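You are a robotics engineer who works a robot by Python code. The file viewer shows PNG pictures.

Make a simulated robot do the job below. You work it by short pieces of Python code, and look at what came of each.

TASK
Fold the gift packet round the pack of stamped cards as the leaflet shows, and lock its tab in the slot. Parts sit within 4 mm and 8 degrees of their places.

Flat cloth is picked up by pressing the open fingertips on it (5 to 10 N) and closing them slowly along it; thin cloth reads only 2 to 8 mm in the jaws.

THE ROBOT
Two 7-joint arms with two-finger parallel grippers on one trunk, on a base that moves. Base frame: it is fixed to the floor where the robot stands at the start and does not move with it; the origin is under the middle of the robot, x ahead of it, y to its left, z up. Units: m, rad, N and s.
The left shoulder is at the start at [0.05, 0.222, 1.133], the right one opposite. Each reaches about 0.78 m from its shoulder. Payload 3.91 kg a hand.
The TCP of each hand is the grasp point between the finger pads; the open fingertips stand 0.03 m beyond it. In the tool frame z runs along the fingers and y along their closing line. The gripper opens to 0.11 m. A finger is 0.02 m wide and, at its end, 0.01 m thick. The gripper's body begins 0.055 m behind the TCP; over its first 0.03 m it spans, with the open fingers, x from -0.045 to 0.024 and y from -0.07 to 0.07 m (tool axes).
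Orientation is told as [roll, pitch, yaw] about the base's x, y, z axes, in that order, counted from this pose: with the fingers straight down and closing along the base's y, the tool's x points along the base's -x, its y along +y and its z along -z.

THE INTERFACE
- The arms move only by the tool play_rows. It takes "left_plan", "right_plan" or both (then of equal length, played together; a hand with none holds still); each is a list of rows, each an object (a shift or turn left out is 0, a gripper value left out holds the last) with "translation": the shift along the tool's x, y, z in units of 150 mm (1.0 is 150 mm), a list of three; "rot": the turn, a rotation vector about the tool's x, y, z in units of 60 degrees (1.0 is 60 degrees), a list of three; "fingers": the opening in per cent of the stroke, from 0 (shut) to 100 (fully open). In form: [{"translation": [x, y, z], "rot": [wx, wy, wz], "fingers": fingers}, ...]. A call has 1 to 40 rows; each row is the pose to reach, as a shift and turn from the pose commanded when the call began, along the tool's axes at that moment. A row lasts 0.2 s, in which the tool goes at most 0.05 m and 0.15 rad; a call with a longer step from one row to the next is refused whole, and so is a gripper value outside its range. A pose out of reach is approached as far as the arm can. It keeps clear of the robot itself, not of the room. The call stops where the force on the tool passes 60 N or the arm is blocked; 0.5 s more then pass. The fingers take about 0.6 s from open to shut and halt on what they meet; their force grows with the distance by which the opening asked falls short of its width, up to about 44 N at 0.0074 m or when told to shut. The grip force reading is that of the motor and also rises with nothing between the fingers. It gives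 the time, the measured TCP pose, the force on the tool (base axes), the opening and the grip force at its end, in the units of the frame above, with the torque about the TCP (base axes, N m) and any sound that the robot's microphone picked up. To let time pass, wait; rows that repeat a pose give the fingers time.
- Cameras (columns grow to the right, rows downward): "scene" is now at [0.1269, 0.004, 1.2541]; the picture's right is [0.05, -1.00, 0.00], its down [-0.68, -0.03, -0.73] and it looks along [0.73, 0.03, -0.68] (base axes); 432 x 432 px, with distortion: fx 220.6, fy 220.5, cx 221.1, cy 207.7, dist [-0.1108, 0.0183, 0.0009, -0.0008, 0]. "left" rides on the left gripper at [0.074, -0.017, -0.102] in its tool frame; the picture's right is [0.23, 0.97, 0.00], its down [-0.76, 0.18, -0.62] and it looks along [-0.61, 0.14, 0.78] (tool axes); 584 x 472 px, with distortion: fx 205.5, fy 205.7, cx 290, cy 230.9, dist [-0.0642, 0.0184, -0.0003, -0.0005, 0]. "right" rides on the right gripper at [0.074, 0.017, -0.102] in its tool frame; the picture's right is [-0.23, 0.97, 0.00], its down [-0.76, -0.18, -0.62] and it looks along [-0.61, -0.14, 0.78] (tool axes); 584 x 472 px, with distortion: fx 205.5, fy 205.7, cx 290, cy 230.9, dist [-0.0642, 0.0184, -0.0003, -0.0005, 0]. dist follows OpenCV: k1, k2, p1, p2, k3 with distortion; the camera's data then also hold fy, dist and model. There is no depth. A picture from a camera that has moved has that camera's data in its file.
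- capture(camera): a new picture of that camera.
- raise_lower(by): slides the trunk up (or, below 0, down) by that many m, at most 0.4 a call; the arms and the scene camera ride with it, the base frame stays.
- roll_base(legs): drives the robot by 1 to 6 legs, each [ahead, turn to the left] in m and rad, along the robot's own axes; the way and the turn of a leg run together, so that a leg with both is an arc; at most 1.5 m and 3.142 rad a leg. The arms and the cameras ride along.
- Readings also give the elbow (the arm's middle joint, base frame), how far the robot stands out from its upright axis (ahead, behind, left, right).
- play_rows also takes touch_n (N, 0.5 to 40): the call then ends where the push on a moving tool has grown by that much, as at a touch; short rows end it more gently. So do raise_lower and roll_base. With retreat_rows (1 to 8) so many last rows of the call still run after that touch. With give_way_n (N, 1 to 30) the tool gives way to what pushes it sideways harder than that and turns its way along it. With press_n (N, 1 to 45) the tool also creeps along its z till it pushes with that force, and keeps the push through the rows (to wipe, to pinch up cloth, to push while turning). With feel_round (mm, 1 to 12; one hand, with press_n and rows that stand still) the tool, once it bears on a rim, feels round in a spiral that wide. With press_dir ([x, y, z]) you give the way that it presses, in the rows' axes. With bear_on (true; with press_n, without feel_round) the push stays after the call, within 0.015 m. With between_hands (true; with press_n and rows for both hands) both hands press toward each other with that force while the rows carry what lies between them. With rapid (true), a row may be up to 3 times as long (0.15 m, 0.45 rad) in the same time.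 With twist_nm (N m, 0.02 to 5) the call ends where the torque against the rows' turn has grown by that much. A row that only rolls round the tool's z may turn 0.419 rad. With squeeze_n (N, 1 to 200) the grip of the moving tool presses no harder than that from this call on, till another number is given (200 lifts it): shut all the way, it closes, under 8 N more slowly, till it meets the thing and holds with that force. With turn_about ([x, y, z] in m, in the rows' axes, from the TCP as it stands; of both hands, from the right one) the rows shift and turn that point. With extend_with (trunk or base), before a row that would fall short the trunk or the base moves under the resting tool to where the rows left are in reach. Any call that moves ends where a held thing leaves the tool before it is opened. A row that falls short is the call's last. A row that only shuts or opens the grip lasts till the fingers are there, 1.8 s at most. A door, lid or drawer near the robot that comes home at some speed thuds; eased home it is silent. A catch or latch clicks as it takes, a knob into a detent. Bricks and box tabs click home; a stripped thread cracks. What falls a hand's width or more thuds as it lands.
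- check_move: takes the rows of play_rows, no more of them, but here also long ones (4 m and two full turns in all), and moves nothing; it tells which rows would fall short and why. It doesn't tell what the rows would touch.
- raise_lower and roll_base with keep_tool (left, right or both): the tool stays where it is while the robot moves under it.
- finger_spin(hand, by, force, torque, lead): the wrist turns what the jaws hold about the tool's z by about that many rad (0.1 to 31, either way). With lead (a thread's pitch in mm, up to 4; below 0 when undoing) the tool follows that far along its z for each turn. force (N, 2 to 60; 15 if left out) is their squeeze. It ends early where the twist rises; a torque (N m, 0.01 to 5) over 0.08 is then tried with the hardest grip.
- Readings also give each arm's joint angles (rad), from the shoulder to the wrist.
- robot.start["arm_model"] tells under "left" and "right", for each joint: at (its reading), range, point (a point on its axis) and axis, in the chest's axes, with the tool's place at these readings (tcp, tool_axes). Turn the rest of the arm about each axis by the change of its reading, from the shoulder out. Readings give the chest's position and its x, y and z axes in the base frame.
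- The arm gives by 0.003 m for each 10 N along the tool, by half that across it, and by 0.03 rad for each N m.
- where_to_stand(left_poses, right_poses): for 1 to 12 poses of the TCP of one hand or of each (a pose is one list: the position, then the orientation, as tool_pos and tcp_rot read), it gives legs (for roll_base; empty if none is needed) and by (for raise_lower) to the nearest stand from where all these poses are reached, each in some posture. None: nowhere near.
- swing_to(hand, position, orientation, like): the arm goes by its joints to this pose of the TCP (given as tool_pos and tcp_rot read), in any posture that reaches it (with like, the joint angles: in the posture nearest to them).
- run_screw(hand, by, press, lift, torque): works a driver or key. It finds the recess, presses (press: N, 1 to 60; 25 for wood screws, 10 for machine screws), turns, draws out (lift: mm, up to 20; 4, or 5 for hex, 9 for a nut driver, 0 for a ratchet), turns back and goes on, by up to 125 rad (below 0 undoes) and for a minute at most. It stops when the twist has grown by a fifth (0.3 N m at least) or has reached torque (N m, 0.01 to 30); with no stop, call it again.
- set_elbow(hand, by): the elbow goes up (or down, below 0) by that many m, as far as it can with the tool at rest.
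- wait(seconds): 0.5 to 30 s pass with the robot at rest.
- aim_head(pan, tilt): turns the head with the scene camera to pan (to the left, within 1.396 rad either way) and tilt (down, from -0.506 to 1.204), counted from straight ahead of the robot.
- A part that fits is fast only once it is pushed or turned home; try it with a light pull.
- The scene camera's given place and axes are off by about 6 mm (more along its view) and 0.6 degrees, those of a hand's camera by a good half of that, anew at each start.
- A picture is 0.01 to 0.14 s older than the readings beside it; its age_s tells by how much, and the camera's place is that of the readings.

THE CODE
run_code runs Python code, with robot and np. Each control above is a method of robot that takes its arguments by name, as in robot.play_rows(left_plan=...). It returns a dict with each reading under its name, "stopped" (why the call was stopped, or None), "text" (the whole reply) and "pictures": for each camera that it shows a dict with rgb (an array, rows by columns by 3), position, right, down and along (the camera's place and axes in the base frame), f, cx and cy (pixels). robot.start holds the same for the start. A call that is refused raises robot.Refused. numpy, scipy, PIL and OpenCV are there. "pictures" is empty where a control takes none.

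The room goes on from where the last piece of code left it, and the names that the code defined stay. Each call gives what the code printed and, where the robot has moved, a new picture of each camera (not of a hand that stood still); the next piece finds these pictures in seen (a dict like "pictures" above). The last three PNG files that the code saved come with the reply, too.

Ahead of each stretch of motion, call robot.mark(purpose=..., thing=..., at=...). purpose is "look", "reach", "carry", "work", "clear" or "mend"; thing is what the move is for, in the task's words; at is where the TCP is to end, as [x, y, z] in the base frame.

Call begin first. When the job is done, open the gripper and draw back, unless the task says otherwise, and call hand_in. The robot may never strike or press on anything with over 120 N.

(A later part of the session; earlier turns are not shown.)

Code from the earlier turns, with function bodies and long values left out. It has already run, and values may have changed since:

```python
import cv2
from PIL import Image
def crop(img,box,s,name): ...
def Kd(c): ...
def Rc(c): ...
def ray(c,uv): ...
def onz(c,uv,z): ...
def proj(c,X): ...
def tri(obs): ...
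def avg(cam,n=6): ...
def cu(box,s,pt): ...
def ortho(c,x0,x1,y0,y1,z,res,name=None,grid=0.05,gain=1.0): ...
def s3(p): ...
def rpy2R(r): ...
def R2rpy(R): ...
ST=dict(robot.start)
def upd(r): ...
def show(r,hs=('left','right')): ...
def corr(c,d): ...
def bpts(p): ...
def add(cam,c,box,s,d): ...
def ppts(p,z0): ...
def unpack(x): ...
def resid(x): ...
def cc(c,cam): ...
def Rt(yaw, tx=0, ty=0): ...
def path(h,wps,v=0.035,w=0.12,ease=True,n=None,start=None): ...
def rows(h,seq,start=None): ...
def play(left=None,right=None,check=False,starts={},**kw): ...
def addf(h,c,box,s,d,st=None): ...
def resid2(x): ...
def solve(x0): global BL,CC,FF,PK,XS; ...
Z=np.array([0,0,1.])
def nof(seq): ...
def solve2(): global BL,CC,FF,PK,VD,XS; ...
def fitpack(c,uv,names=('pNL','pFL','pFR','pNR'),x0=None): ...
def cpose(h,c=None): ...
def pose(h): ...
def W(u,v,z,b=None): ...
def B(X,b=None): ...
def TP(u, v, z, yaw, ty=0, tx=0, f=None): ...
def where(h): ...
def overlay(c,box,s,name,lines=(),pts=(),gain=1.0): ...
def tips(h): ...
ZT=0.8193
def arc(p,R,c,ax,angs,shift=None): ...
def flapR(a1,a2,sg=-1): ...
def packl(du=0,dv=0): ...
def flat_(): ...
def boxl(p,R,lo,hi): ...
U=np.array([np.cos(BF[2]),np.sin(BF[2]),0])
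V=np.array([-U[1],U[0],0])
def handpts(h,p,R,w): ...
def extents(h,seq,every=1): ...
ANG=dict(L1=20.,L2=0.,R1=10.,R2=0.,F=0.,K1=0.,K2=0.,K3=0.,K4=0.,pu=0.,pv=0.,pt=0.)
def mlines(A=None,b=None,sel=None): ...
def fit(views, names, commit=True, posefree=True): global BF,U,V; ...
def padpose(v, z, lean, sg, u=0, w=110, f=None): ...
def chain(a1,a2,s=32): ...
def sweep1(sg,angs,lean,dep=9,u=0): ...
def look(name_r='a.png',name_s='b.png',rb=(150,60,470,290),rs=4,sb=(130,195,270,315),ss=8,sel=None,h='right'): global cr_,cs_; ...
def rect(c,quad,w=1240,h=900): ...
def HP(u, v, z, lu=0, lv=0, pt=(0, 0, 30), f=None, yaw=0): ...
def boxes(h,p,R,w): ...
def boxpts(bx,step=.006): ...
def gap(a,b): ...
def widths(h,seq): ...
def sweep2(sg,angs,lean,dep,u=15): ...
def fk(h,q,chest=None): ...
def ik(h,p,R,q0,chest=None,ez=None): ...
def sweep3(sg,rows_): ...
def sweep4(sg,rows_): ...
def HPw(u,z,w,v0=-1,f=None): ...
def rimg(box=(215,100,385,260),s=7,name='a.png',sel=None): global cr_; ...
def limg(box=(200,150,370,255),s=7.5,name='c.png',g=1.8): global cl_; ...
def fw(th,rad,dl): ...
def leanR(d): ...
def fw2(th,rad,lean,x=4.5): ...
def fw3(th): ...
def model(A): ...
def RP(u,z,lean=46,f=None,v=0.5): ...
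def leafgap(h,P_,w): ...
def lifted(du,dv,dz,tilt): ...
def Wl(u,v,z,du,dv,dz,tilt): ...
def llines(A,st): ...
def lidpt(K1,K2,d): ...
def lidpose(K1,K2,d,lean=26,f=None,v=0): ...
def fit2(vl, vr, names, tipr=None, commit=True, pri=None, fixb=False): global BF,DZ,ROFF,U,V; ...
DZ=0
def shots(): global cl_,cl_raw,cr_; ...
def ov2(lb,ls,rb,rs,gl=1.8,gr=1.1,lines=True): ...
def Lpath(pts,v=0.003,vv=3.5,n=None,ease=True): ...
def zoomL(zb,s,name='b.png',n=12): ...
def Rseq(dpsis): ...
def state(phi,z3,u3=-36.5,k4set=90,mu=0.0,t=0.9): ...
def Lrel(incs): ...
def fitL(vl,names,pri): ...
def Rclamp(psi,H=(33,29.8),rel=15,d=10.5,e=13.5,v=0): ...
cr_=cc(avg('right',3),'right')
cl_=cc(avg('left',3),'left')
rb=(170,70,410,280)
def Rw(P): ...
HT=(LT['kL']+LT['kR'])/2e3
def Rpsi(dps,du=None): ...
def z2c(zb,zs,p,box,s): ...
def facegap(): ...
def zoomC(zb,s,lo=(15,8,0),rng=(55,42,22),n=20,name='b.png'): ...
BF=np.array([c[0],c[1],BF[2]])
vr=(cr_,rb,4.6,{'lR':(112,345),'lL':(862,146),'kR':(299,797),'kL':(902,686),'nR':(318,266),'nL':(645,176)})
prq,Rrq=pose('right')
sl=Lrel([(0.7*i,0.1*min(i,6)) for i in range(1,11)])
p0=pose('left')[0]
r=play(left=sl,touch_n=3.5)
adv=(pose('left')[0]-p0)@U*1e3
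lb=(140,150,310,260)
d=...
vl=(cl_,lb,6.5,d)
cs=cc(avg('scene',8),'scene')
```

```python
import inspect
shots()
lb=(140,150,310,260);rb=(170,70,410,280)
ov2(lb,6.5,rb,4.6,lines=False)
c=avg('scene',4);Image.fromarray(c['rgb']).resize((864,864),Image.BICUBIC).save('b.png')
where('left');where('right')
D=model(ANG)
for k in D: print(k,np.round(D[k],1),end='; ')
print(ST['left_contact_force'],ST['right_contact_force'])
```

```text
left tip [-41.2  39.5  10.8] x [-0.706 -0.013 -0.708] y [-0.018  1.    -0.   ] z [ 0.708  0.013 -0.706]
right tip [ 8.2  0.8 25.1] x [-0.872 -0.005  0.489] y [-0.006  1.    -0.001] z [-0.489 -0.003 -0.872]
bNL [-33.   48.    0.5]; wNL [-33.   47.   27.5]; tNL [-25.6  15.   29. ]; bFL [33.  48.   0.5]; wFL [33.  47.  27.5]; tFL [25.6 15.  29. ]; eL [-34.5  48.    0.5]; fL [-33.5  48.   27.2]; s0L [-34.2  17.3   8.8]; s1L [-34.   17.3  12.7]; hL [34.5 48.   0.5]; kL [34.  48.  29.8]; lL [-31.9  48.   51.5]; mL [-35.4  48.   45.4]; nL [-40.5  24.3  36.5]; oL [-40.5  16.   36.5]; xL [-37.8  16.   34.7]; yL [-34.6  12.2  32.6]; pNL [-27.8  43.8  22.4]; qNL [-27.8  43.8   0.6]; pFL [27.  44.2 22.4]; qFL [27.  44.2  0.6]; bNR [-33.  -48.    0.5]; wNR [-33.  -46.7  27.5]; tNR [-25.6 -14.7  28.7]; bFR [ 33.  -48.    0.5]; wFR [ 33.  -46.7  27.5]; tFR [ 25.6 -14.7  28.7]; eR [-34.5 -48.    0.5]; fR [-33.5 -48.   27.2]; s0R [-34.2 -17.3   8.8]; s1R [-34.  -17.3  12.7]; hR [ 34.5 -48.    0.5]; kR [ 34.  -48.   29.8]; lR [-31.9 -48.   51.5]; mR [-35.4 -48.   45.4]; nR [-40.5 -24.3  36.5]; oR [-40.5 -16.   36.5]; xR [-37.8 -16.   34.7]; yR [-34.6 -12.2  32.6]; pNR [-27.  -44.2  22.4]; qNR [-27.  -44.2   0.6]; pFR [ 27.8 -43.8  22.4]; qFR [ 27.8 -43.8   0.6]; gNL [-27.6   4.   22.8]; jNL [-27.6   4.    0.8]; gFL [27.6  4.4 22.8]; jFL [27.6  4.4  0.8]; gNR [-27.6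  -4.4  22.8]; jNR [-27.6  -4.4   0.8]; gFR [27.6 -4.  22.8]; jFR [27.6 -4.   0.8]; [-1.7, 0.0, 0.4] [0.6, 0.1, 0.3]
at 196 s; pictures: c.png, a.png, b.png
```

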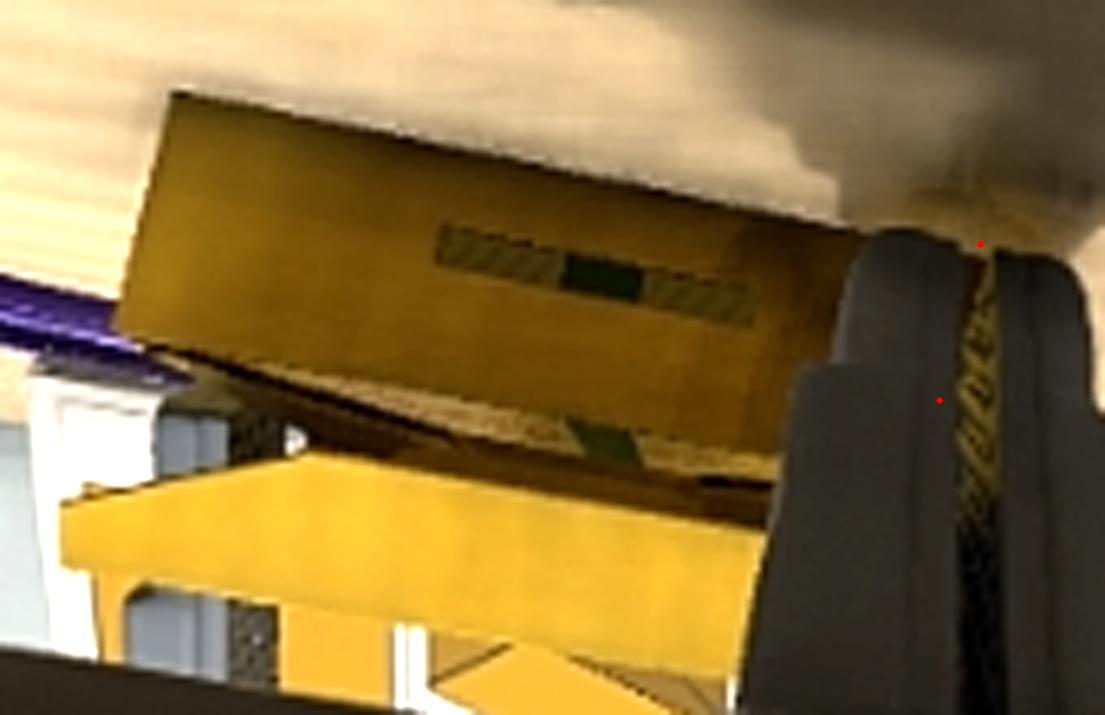

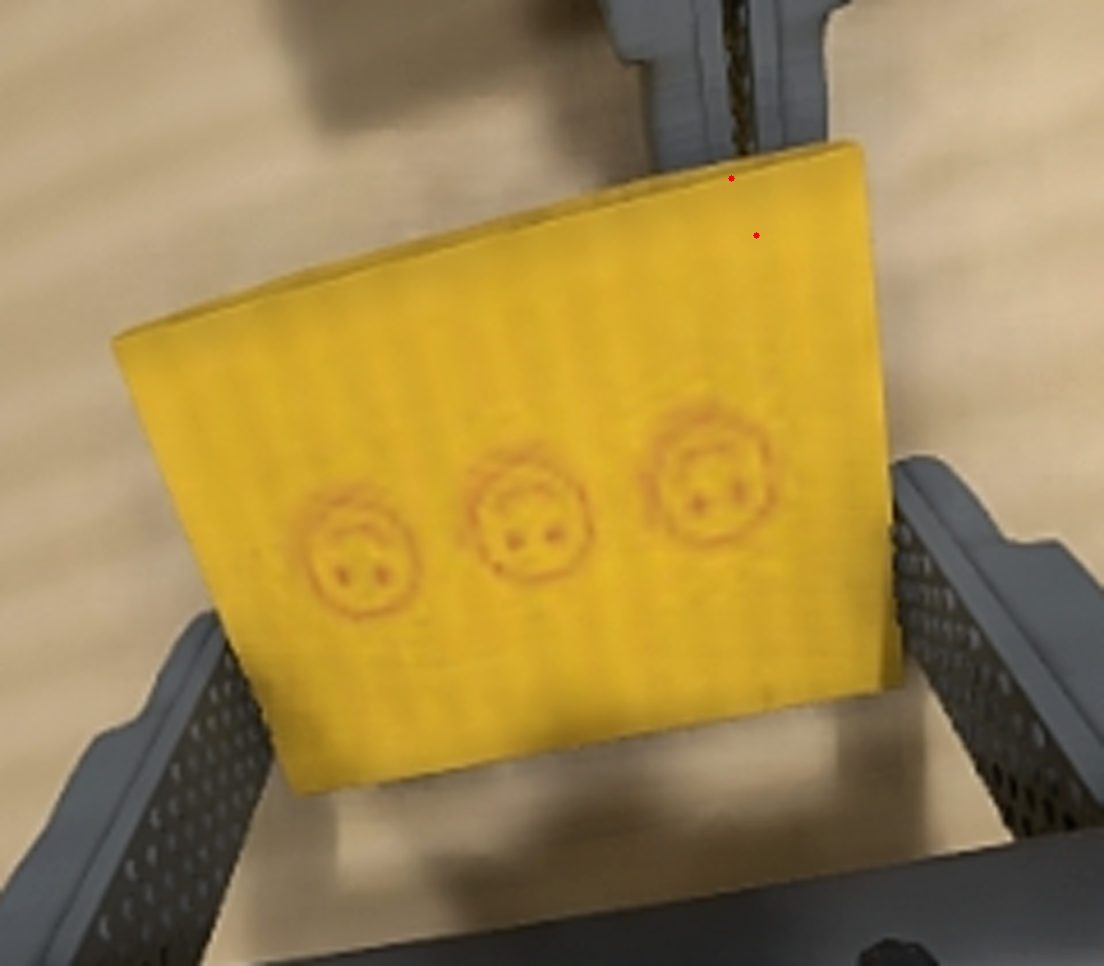

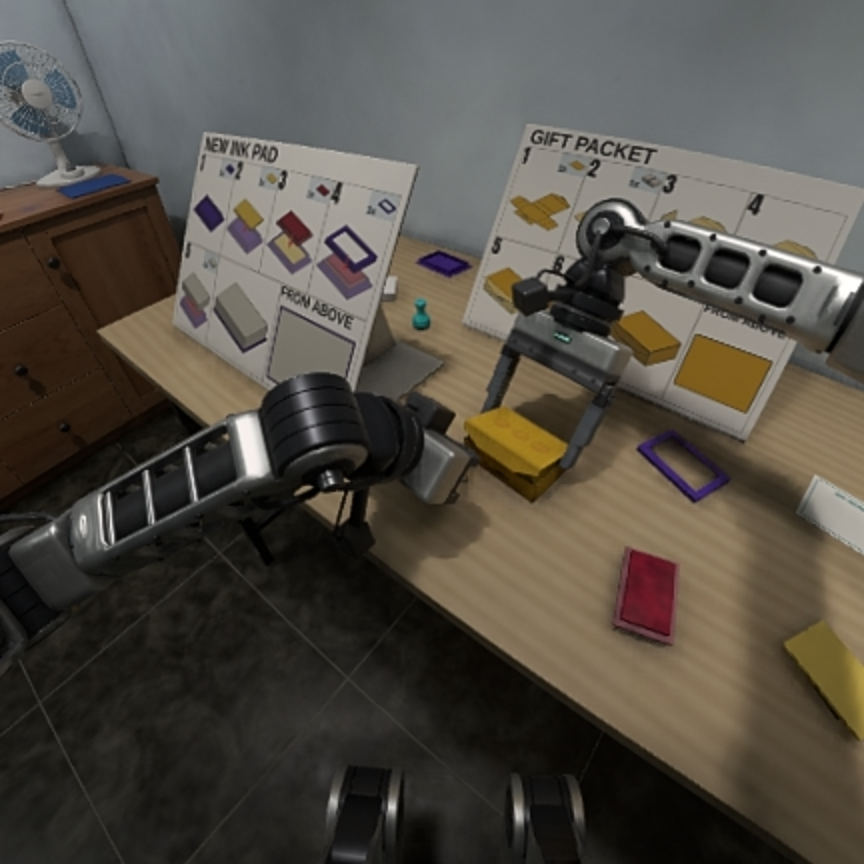

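```python
sr=Rpsi([0,-0.4,-1.2,-2.6,-4.4,-6.2,-7.6,-8.3]);sl=Lrel([(0.6,0),(1.3,0),(1.8,0),(1.9,0),(1.9,0),(1.9,0),(1.9,0),(1.9,0)])
robot.mark(purpose='mend',thing='lid and tab of the gift packet',at=[float(a) for a in sr[-1][0]])
r=play(left=sl,right=sr)
shots();ov2(lb,6.5,rb,4.6,lines=False)
```

```text
t 198.4 stopped: None
left [0.5945, 0.1902, 0.8523] [0.0, -0.787, -0.301] F [-2.6, 1.7, -0.5] M [0.0, 0.05, -0.01] w 0.0016 g 0.1 el [0.284, 0.426, 0.8823] q [0.756, 0.539, -0.993, 2.154, -2.543, 1.3, -2.597]
right [0.6629, 0.1268, 0.8698] [0.0, 0.363, -0.315] F [2.0, -1.0, 0.0] M [0.03, -0.08, -0.07] w 0.095 g 16.3 el [0.6395, -0.1696, 1.0568] q [1.539, 0.431, -1.587, 1.353, -1.23, 1.511, -1.506]
  > left joints allow a turn about the tool's z of: [1.92, -6.283]
  > right joints allow a turn about the tool's z of: [4.887, -1.396]
at 198 s; pictures: scene, right, c.png, a.png
```

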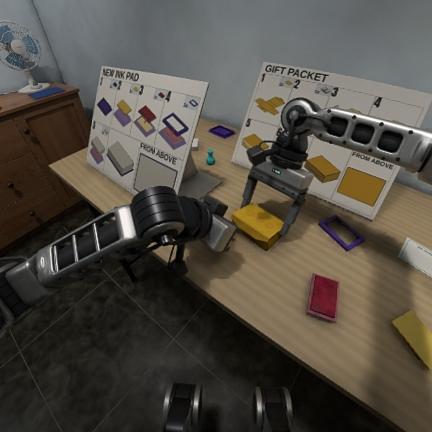

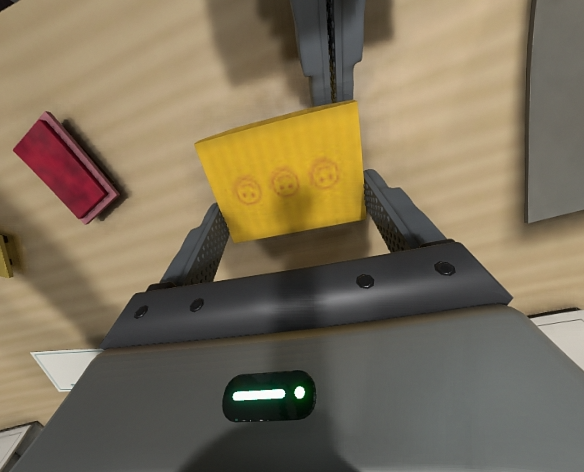

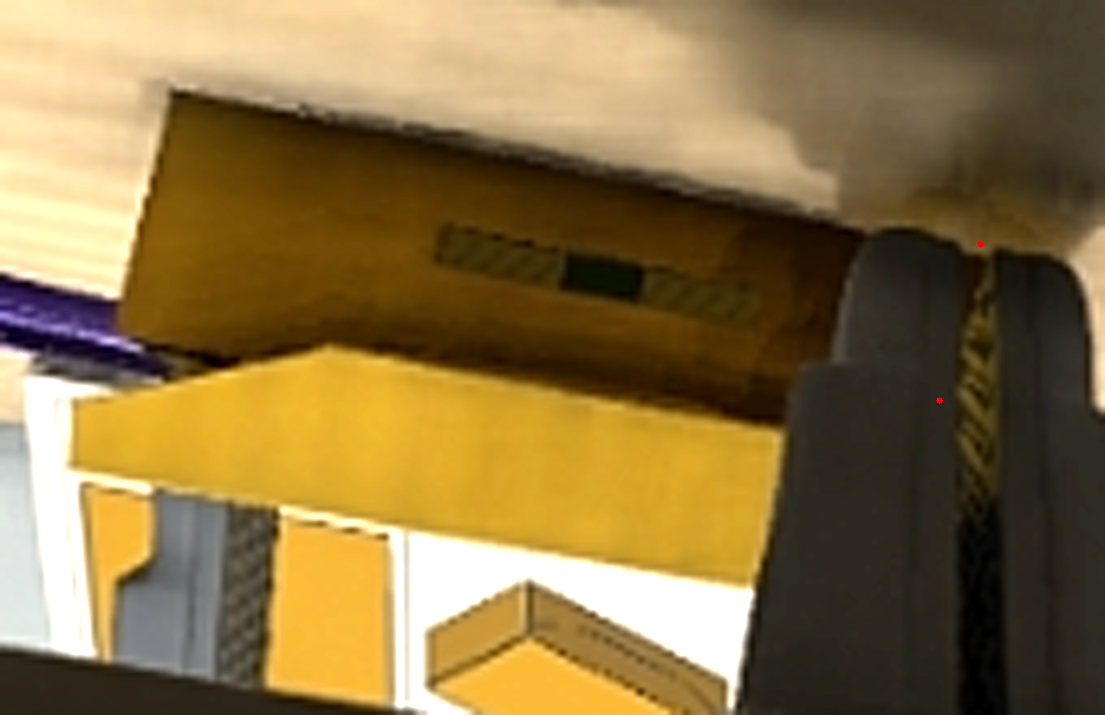

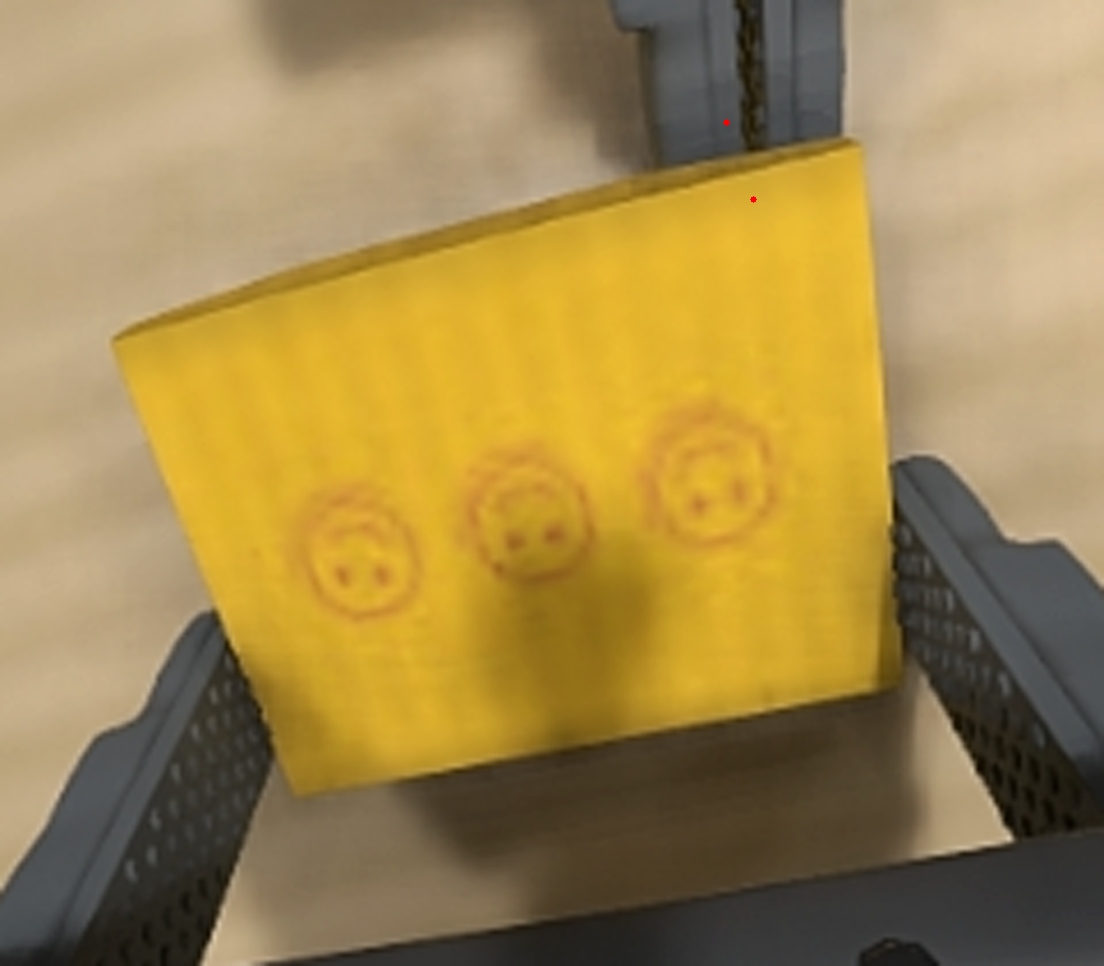

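```python
zb=(170,180,270,230)
zoomC(zb,11,lo=(10,5,0),rng=(70,50,22),n=24)
ov2(lb,6.5,rb,4.6,lines=False,gl=3.0)
```

```text
at 198 s; pictures: b.png, c.png, a.png
```

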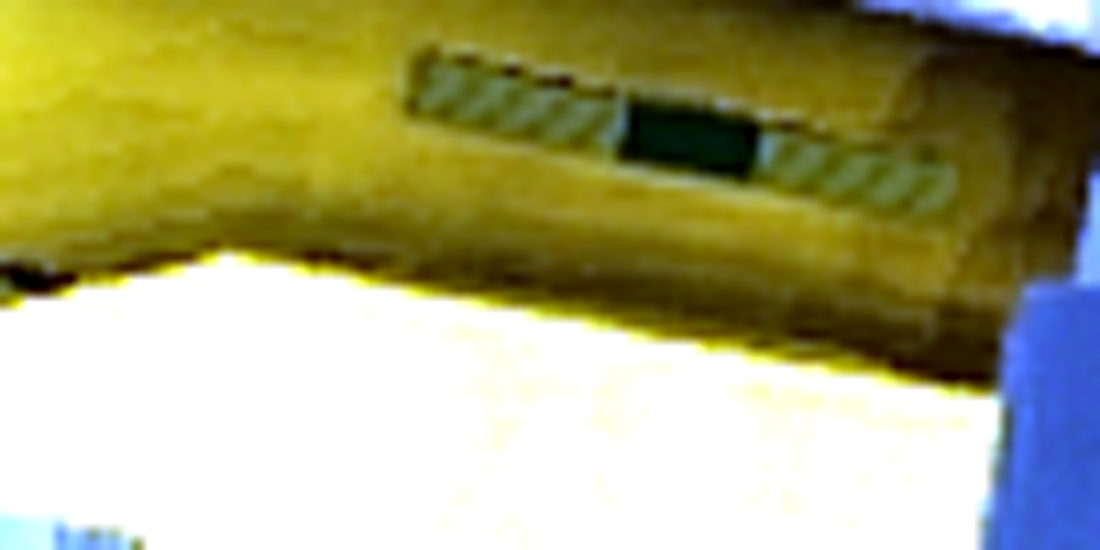

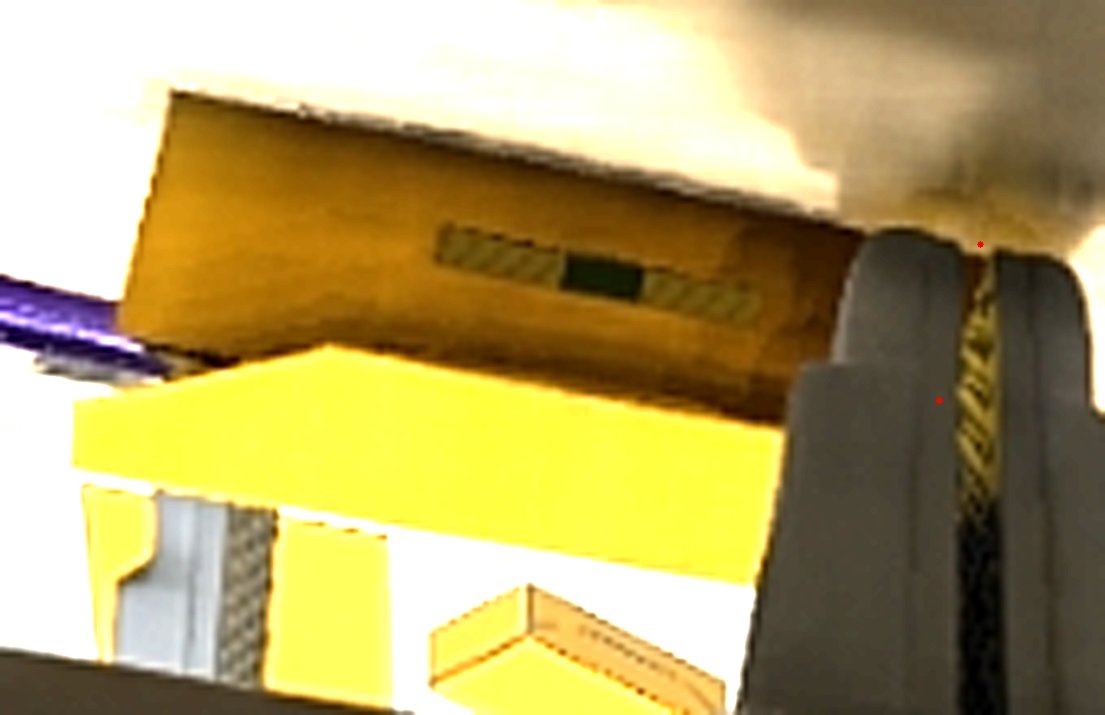

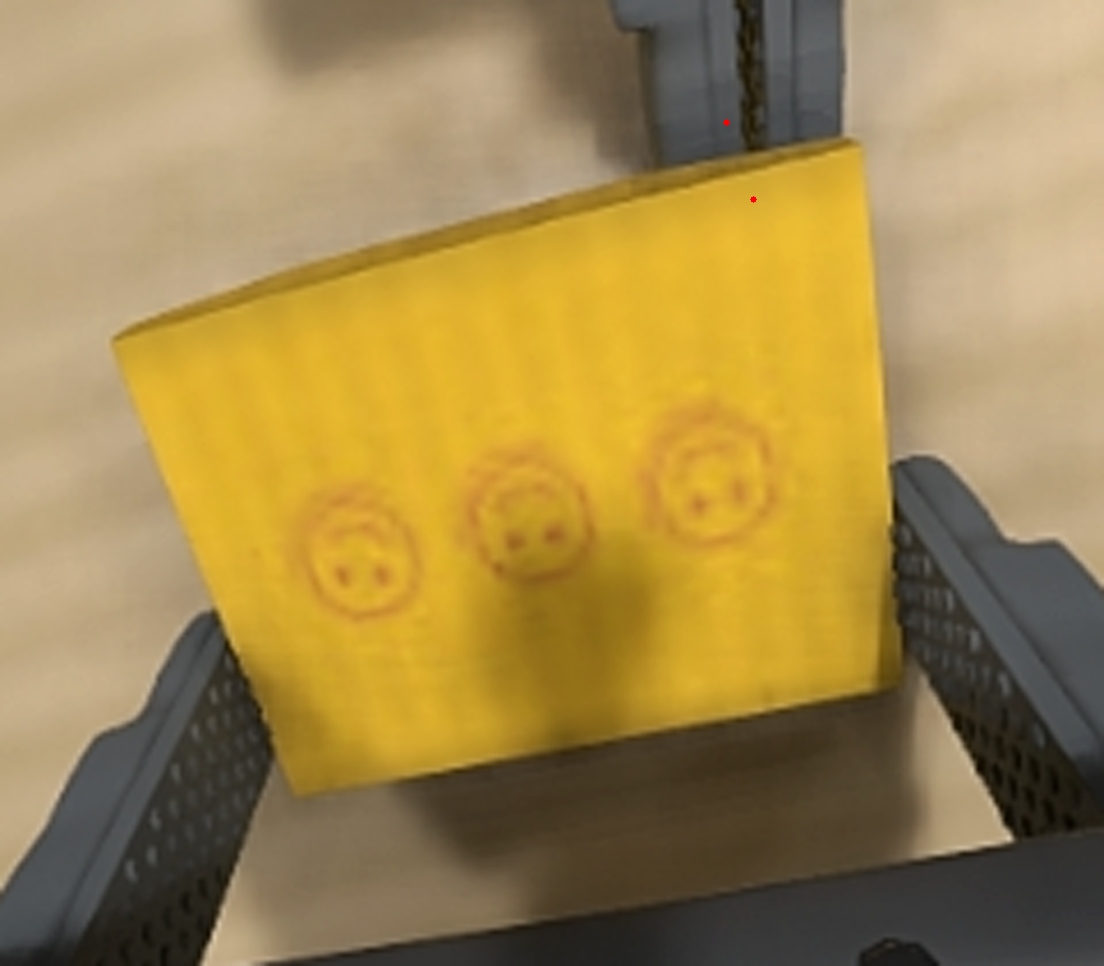

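```python
vl=(cl_,lb,6.5,{'eR':(171,89),'fR':(118,331),'s0R':(441,224),'s1R':(436,262),'s0L':(760,289),'s1L':(753,325),'lR':(72,466),'mR':(75,402),'nR':(328,344)})
vr=(cr_,rb,4.6,{'lR':(112,345),'lL':(862,146),'kR':(299,797),'kL':(902,686),'nR':(305,268),'nL':(667,172)})
s=fit2(vl,vr,['F','K1','K2','K3'],pri={'F':2,'K1':2})
c=avg('left',40);cc_=cc(c,'left')
# rectify on plane u=-35
vs=np.arange(-40,26,0.08);zs=np.arange(34,4,-0.04)
VV,ZZ=np.meshgrid(vs,zs)
P=np.array([BF[0],BF[1],ZT])+(-35*U+VV[...,None]*V+(ZZ[...,None]+DZ)*Z)/1e3
px=proj(cc_,P.reshape(-1,3)).reshape(*VV.shape,2).astype(np.float32)
ims=np.mean([robot.capture(camera='left')['pictures']['left']['rgb'].astype(np.float32) for i in range(40)],0)
im=cv2.remap(ims,px[...,0],px[...,1],cv2.INTER_CUBIC)
g=im[...,0]+im[...,1]
g2=np.clip((g-30)/(120-30),0,1)*255
o=np.repeat(g2[...,None],3,2).astype(np.uint8).copy()
for z in range(5,34,5): cv2.putText(o,str(z),(0,int((34-z)/0.04)),0,0.5,(255,0,0),1)
for v in (-16,-12.2,12.2,16): cv2.line(o,(int((v+40)/.08),0),(int((v+40)/.08),60),(255,0,0),1)
Image.fromarray(o).save('b.png')
ov2(lb,6.5,rb,4.6,gl=2.5)
```

```text
shift [ 0.6 -0.5  0. ] sd [0.7 0.6] dz -0.4+-0.2 turn -0.1 {'F': '94.1+-1.8', 'K1': '91.9+-1.2', 'K2': '78.2+-1.3', 'K3': '78.1+-1.1'} roff [-0.5  1.8  1.6  0.6 -0.3  0.6] w 4.0 rms 1.93
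{'kL': [33.5, 29.8], 'lL': [-34.8, 41.7], 'nL': [-41.3, 25.6], 'yL': [-34.9, 22.5], 'fL': [-32.6, 27.1], 's0L': [-33.9, 8.8], 's1L': [-33.6, 12.7]}
PF in packet frame [-34.2  39.4  17.4]
at 198 s; pictures: b.png, c.png, a.png
```

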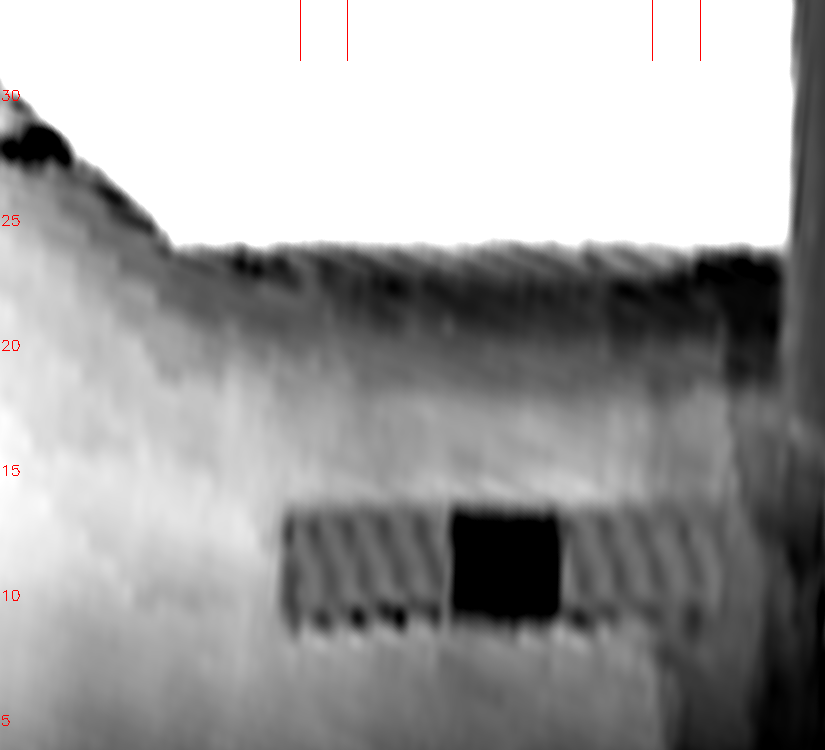

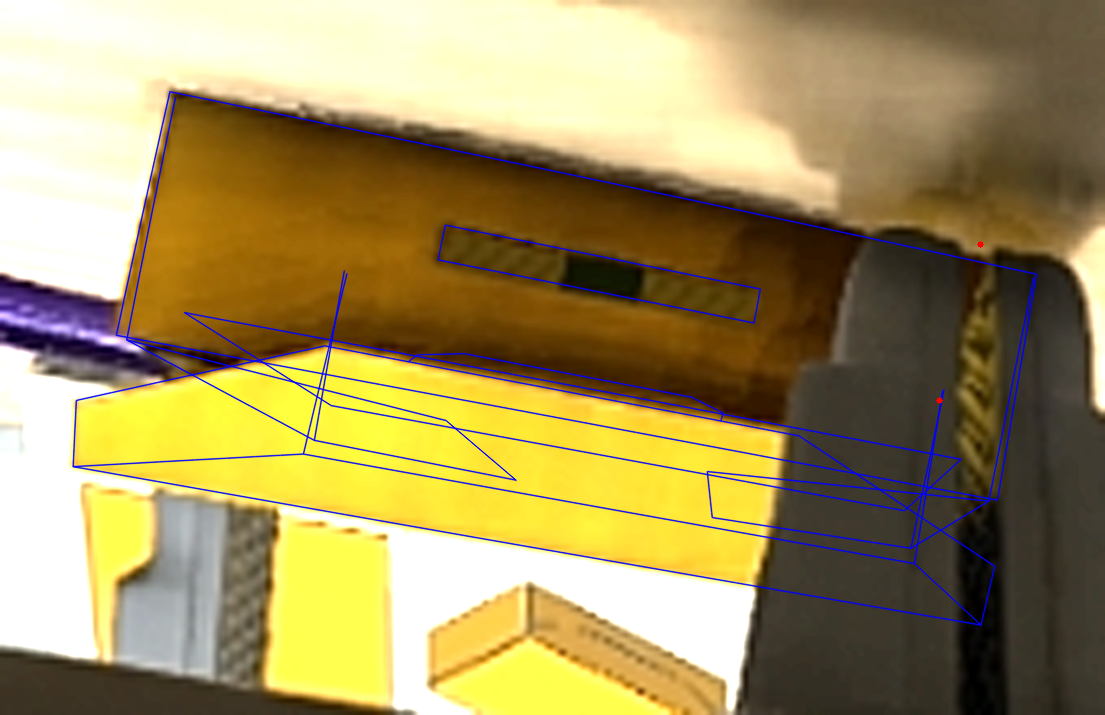

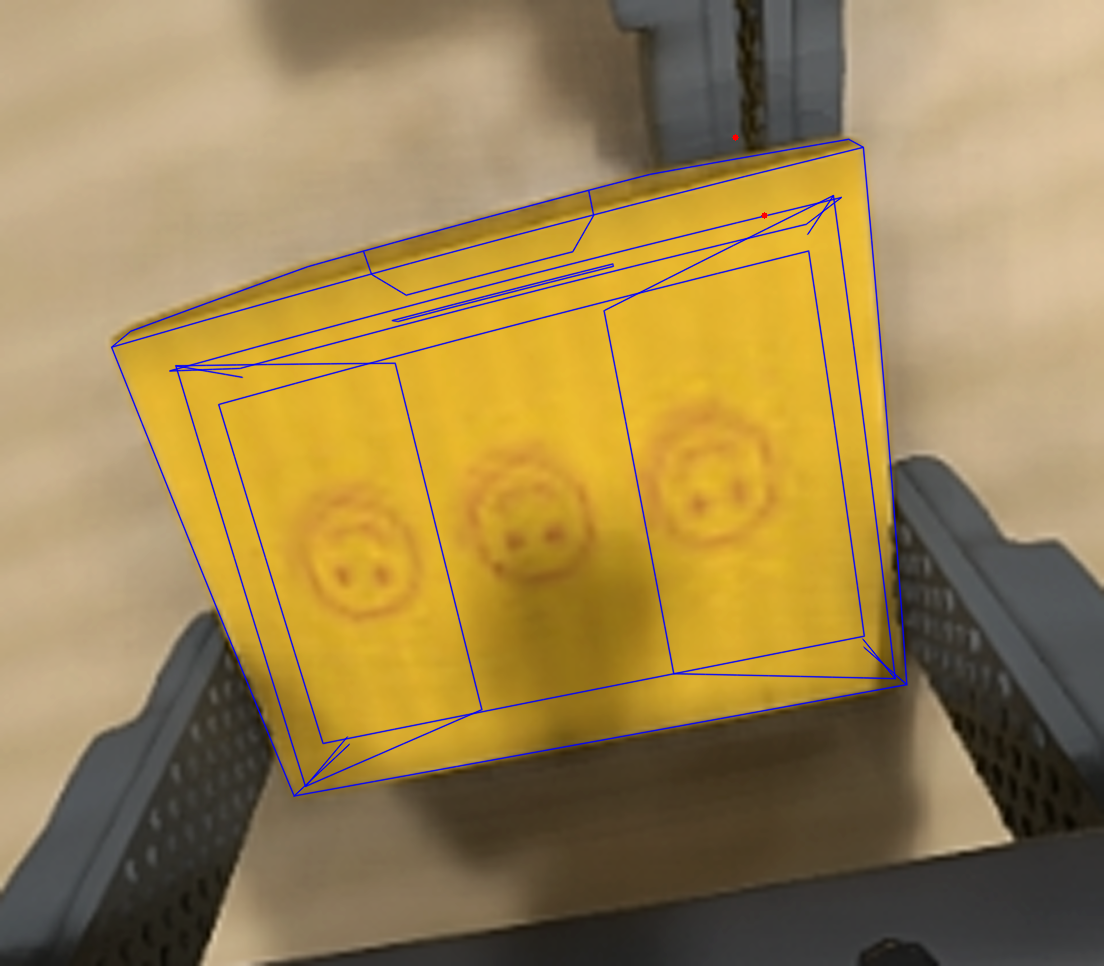

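```python
p,R=pose('left')
inc=[(-0.5,1,-0.1),(-0.9,3.5,-0.4),(-1,7,-0.8),(-1,10.3,-1.1),(-1,12.3,-1.2),(-1,13,-1.2)]+[(-1,13,-1.2)]*4
sl=[(p+(U*a+V*b+Z*c)/1e3,R,None) for a,b,c in inc]
sr=Rpsi([0,-0.3,-0.9,-1.8,-3,-4.3,-5.6,-6.7,-7.5,-7.9])
print(gap((sl[-1][0],R,.002),(sr[-1][0],sr[-1][1],.095)))
robot.mark(purpose='mend',thing='lid and tab of the gift packet',at=[float(a) for a in sr[-1][0]])
r=play(left=sl,right=sr)
shots();lb=(125,150,295,260);ov2(lb,6.5,rb,4.6,lines=False,gl=2.5)
```

```text
(37, 0)
t 200.5 stopped: None
left [0.599, 0.2022, 0.8516] [0.0, -0.787, -0.301] F [-0.5, 0.6, 0.2] M [0.0, -0.01, -0.02] w 0.0016 g 0.1 el [0.2758, 0.4315, 0.8862] q [0.757, 0.572, -0.977, 2.14, -2.508, 1.269, -2.625]
right [0.6597, 0.1286, 0.8684] [0.0, 0.232, -0.316] F [0.8, -1.4, 0.7] M [-0.02, 0.03, -0.02] w 0.095 g 17.0 el [0.6411, -0.1671, 1.0684] q [1.578, 0.426, -1.627, 1.442, -1.328, 1.482, -1.41]
  > left joints allow a turn about the tool's z of: [1.92, -6.283]
  > right joints allow a turn about the tool's z of: [4.712, -1.571]
at 201 s; pictures: scene, right, left, c.png, a.png
```

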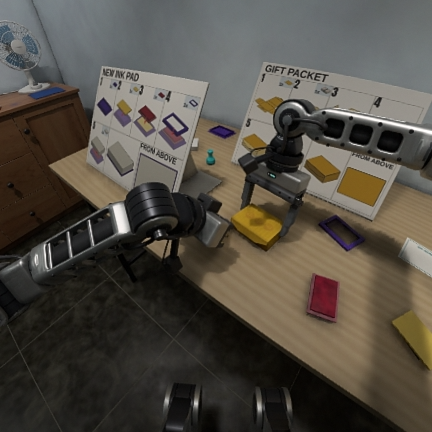

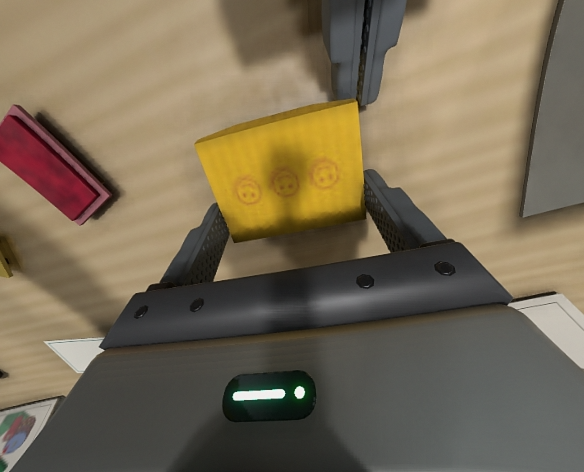

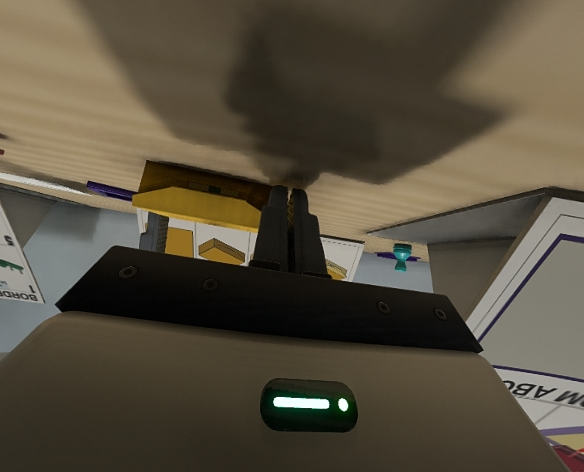

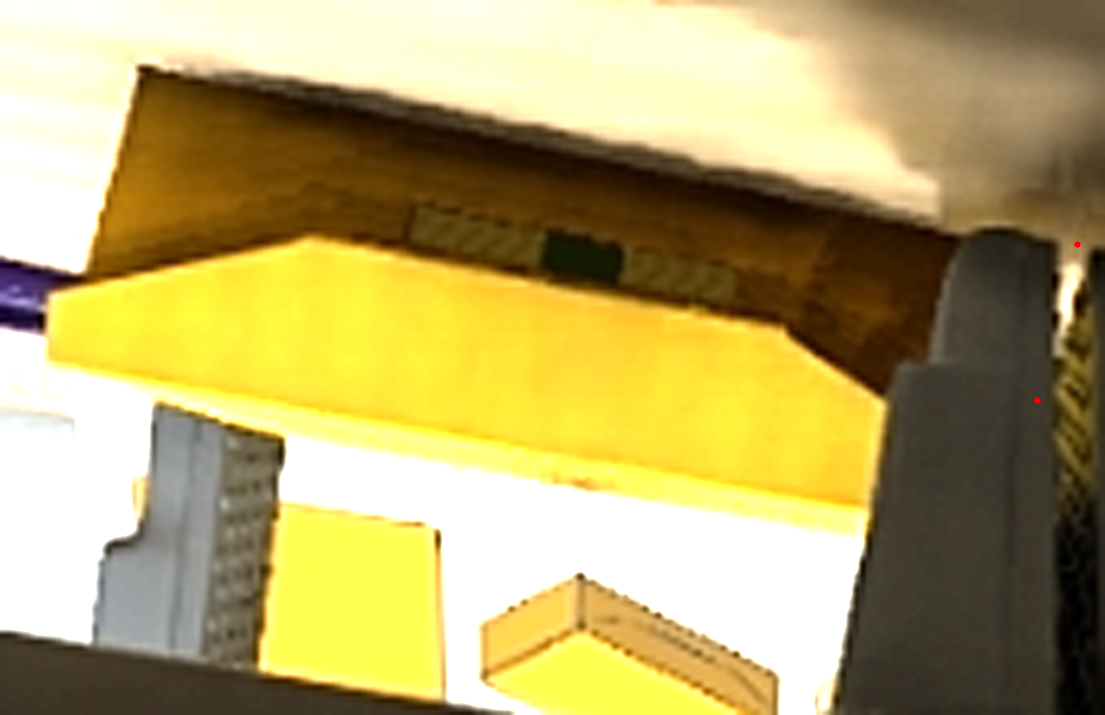

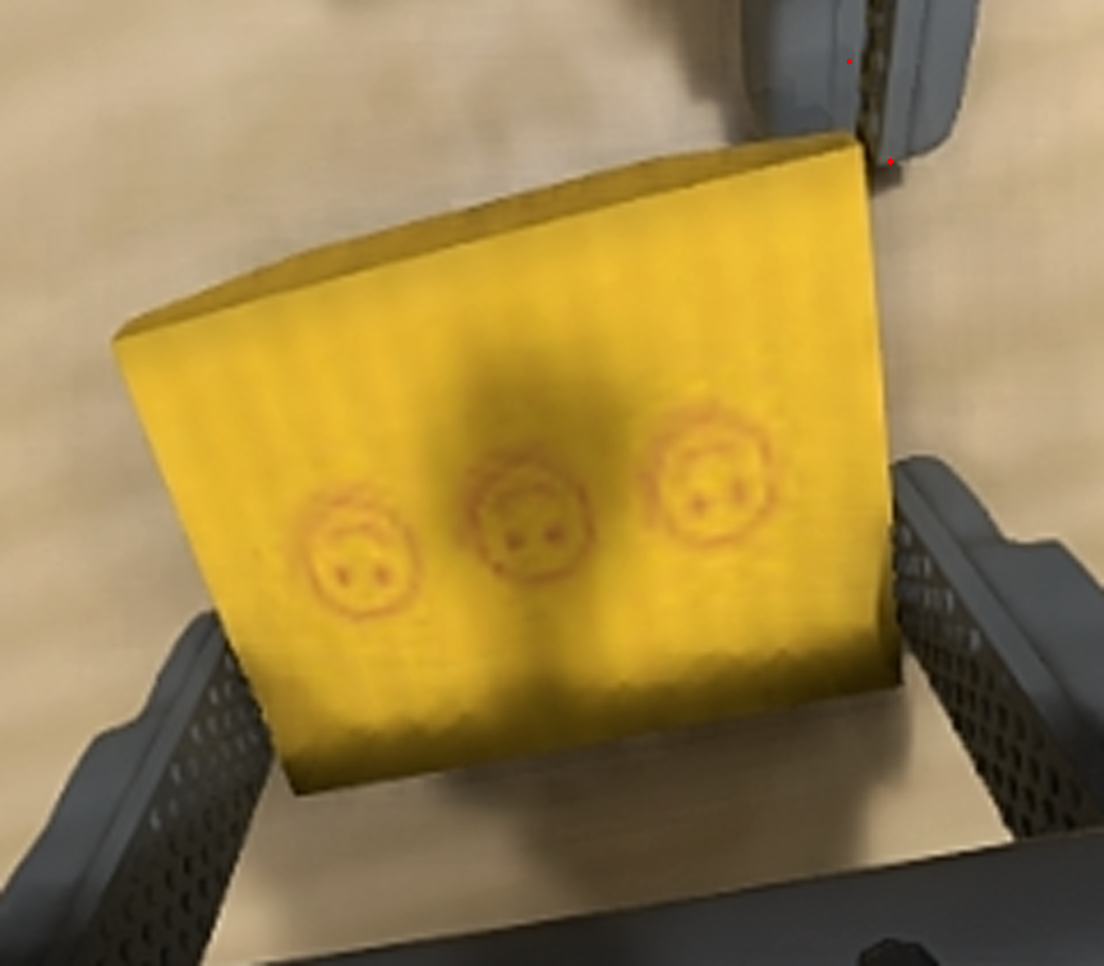

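```python
vl=(cl_,lb,6.5,{'eR':(139,66),'s0R':(413,203),'s1R':(408,240),'s0L':(737,270),'s1L':(731,305),'lR':(47,358),'mR':(49,293),'nR':(305,236),'nL':(785,326)})
vr=(cr_,rb,4.6,{'lR':(112,345),'lL':(862,146),'kR':(299,797),'kL':(902,686),'nR':(298,256),'nL':(655,157)})
s=fit2(vl,vr,['F','K1','K2','K3'],pri={'F':2,'K1':2})
def rect(u0=-35,lo=30,hi=120,n=40,z1=34,z0=2,name='b.png'):
    cs=[robot.capture(camera='left')['pictures']['left'] for i in range(n)]
    ims=np.mean([c['rgb'].astype(np.float32) for c in cs],0);c=cc(dict(cs[-1]),'left')
    vs=np.arange(-40,40,0.08);zs=np.arange(z1,z0,-0.04);VV,ZZ=np.meshgrid(vs,zs)
    P=np.array([BF[0],BF[1],ZT])+(u0*U+VV[...,None]*V+(ZZ[...,None]+DZ)*Z)/1e3
    px=proj(c,P.reshape(-1,3)).reshape(*VV.shape,2).astype(np.float32)
    im=cv2.remap(ims,px[...,0],px[...,1],cv2.INTER_CUBIC);g=im[...,0]+im[...,1]
    o=np.repeat((np.clip((g-lo)/(hi-lo),0,1)*255)[...,None],3,2).astype(np.uint8).copy()
    for z in range(5,z1,5): cv2.putText(o,str(z),(0,int((z1-z)/0.04)),0,0.5,(255,0,0),1)
    for v in (-16,-12.2,12.2,16): cv2.line(o,(int((v+40)/.08),0),(int((v+40)/.08),60),(255,0,0),1)
    Image.fromarray(o).save(name)
rect(lo=20,hi=100)
ov2(lb,6.5,rb,4.6,gl=2.5)
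```

```text
shift [-1.5  1.8  0. ] sd [0.7 0.6] dz 0.1+-0.2 turn 0.2 {'F': '94.1+-1.8', 'K1': '92.4+-1.1', 'K2': '85.2+-1.2', 'K3': '72.1+-1.2'} roff [-0.5 -0.6  0.   0.6 -0.3  0.1] w 4.0 rms 1.28
{'kL': [33.3, 29.8], 'lL': [-36.1, 32.7], 'nL': [-42.0, 16.4], 'yL': [-35.6, 13.5], 'fL': [-32.6, 27.1], 's0L': [-33.9, 8.8], 's1L': [-33.6, 12.7]}
PF in packet frame [-33.6  52.7  16.6]
at 201 s; pictures: b.png, c.png, a.png
```

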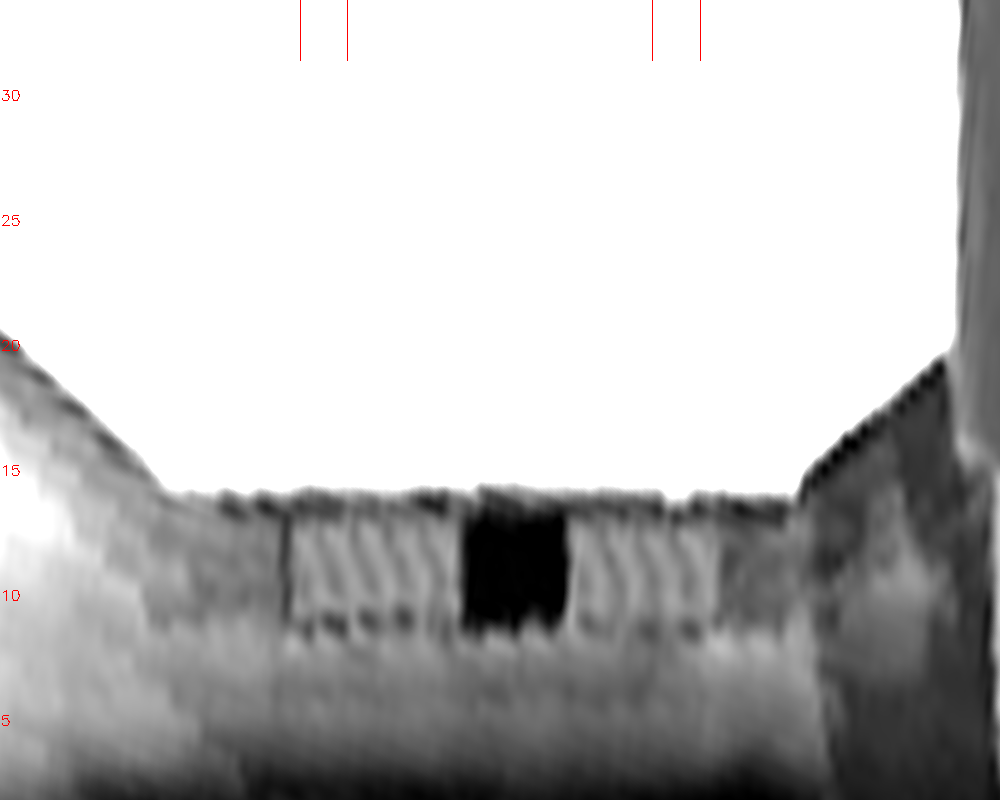

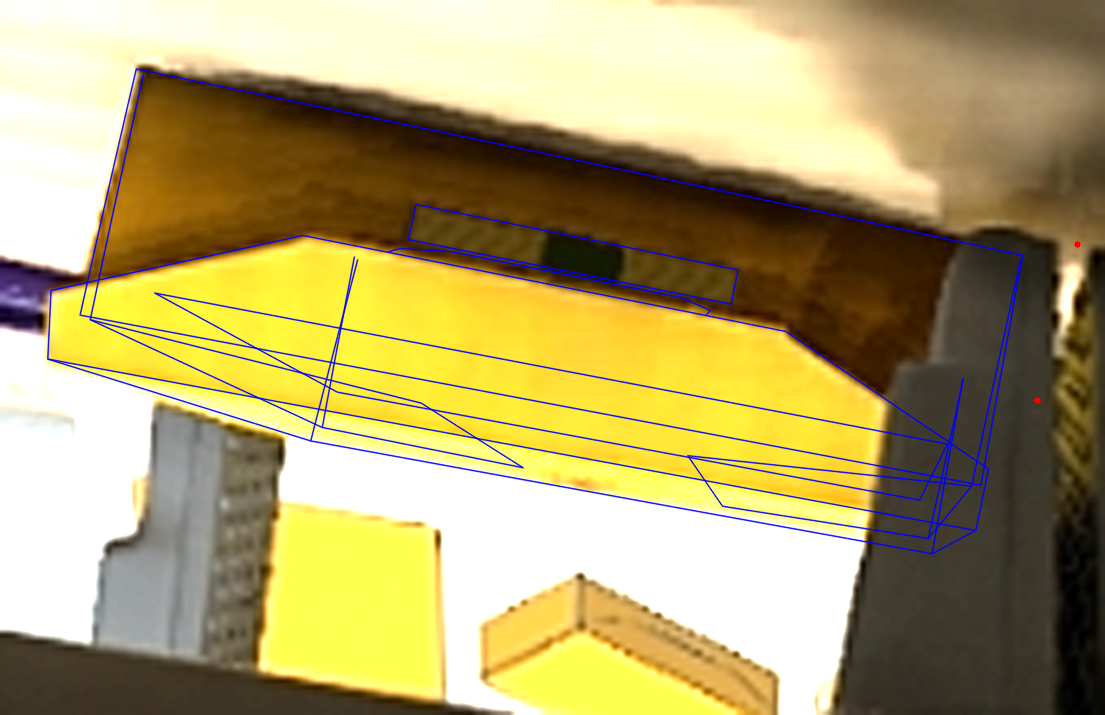

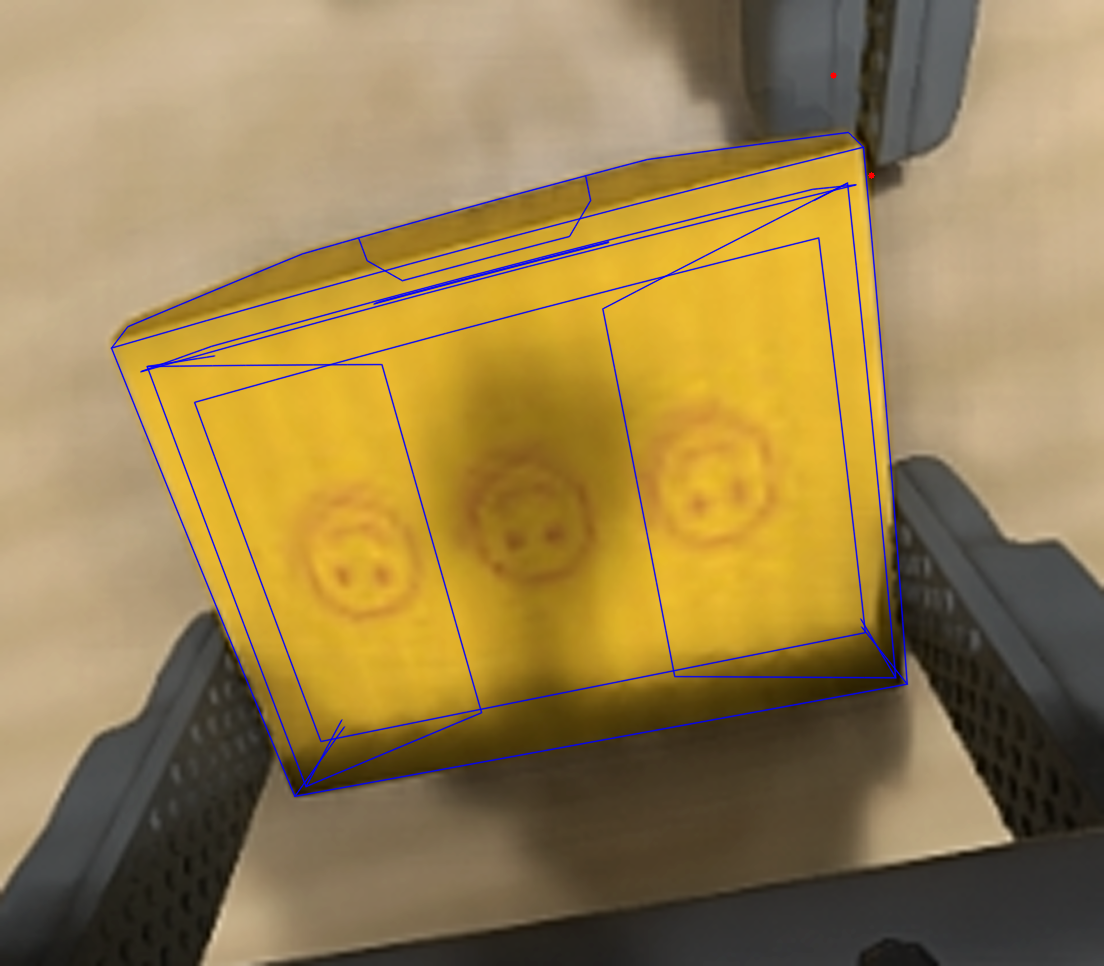

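```python
sr=Rpsi([-0.5,-1.3,-2.0,-2.5,-2.6])
robot.mark(purpose='mend',thing='tab into the slot',at=[float(a) for a in sr[-1][0]])
r=play(right=sr)
print(r['left_contact_force'])
shots();ov2(lb,6.5,rb,4.6,lines=False,gl=2.5);rect(lo=20,hi=100)
```

```text
t 201.8 stopped: None
right [0.6601, 0.1292, 0.8671] [0.0, 0.19, -0.312] F [0.7, -0.1, -0.4] M [-0.04, 0.01, -0.06] w 0.095 g 17.2 el [0.6424, -0.1653, 1.0702] q [1.59, 0.421, -1.639, 1.464, -1.36, 1.477, -1.384]
  > right joints allow a turn about the tool's z of: [4.712, -1.571]
[-0.8, 1.4, 0.2]
at 202 s; pictures: scene, c.png, a.png, b.png
```

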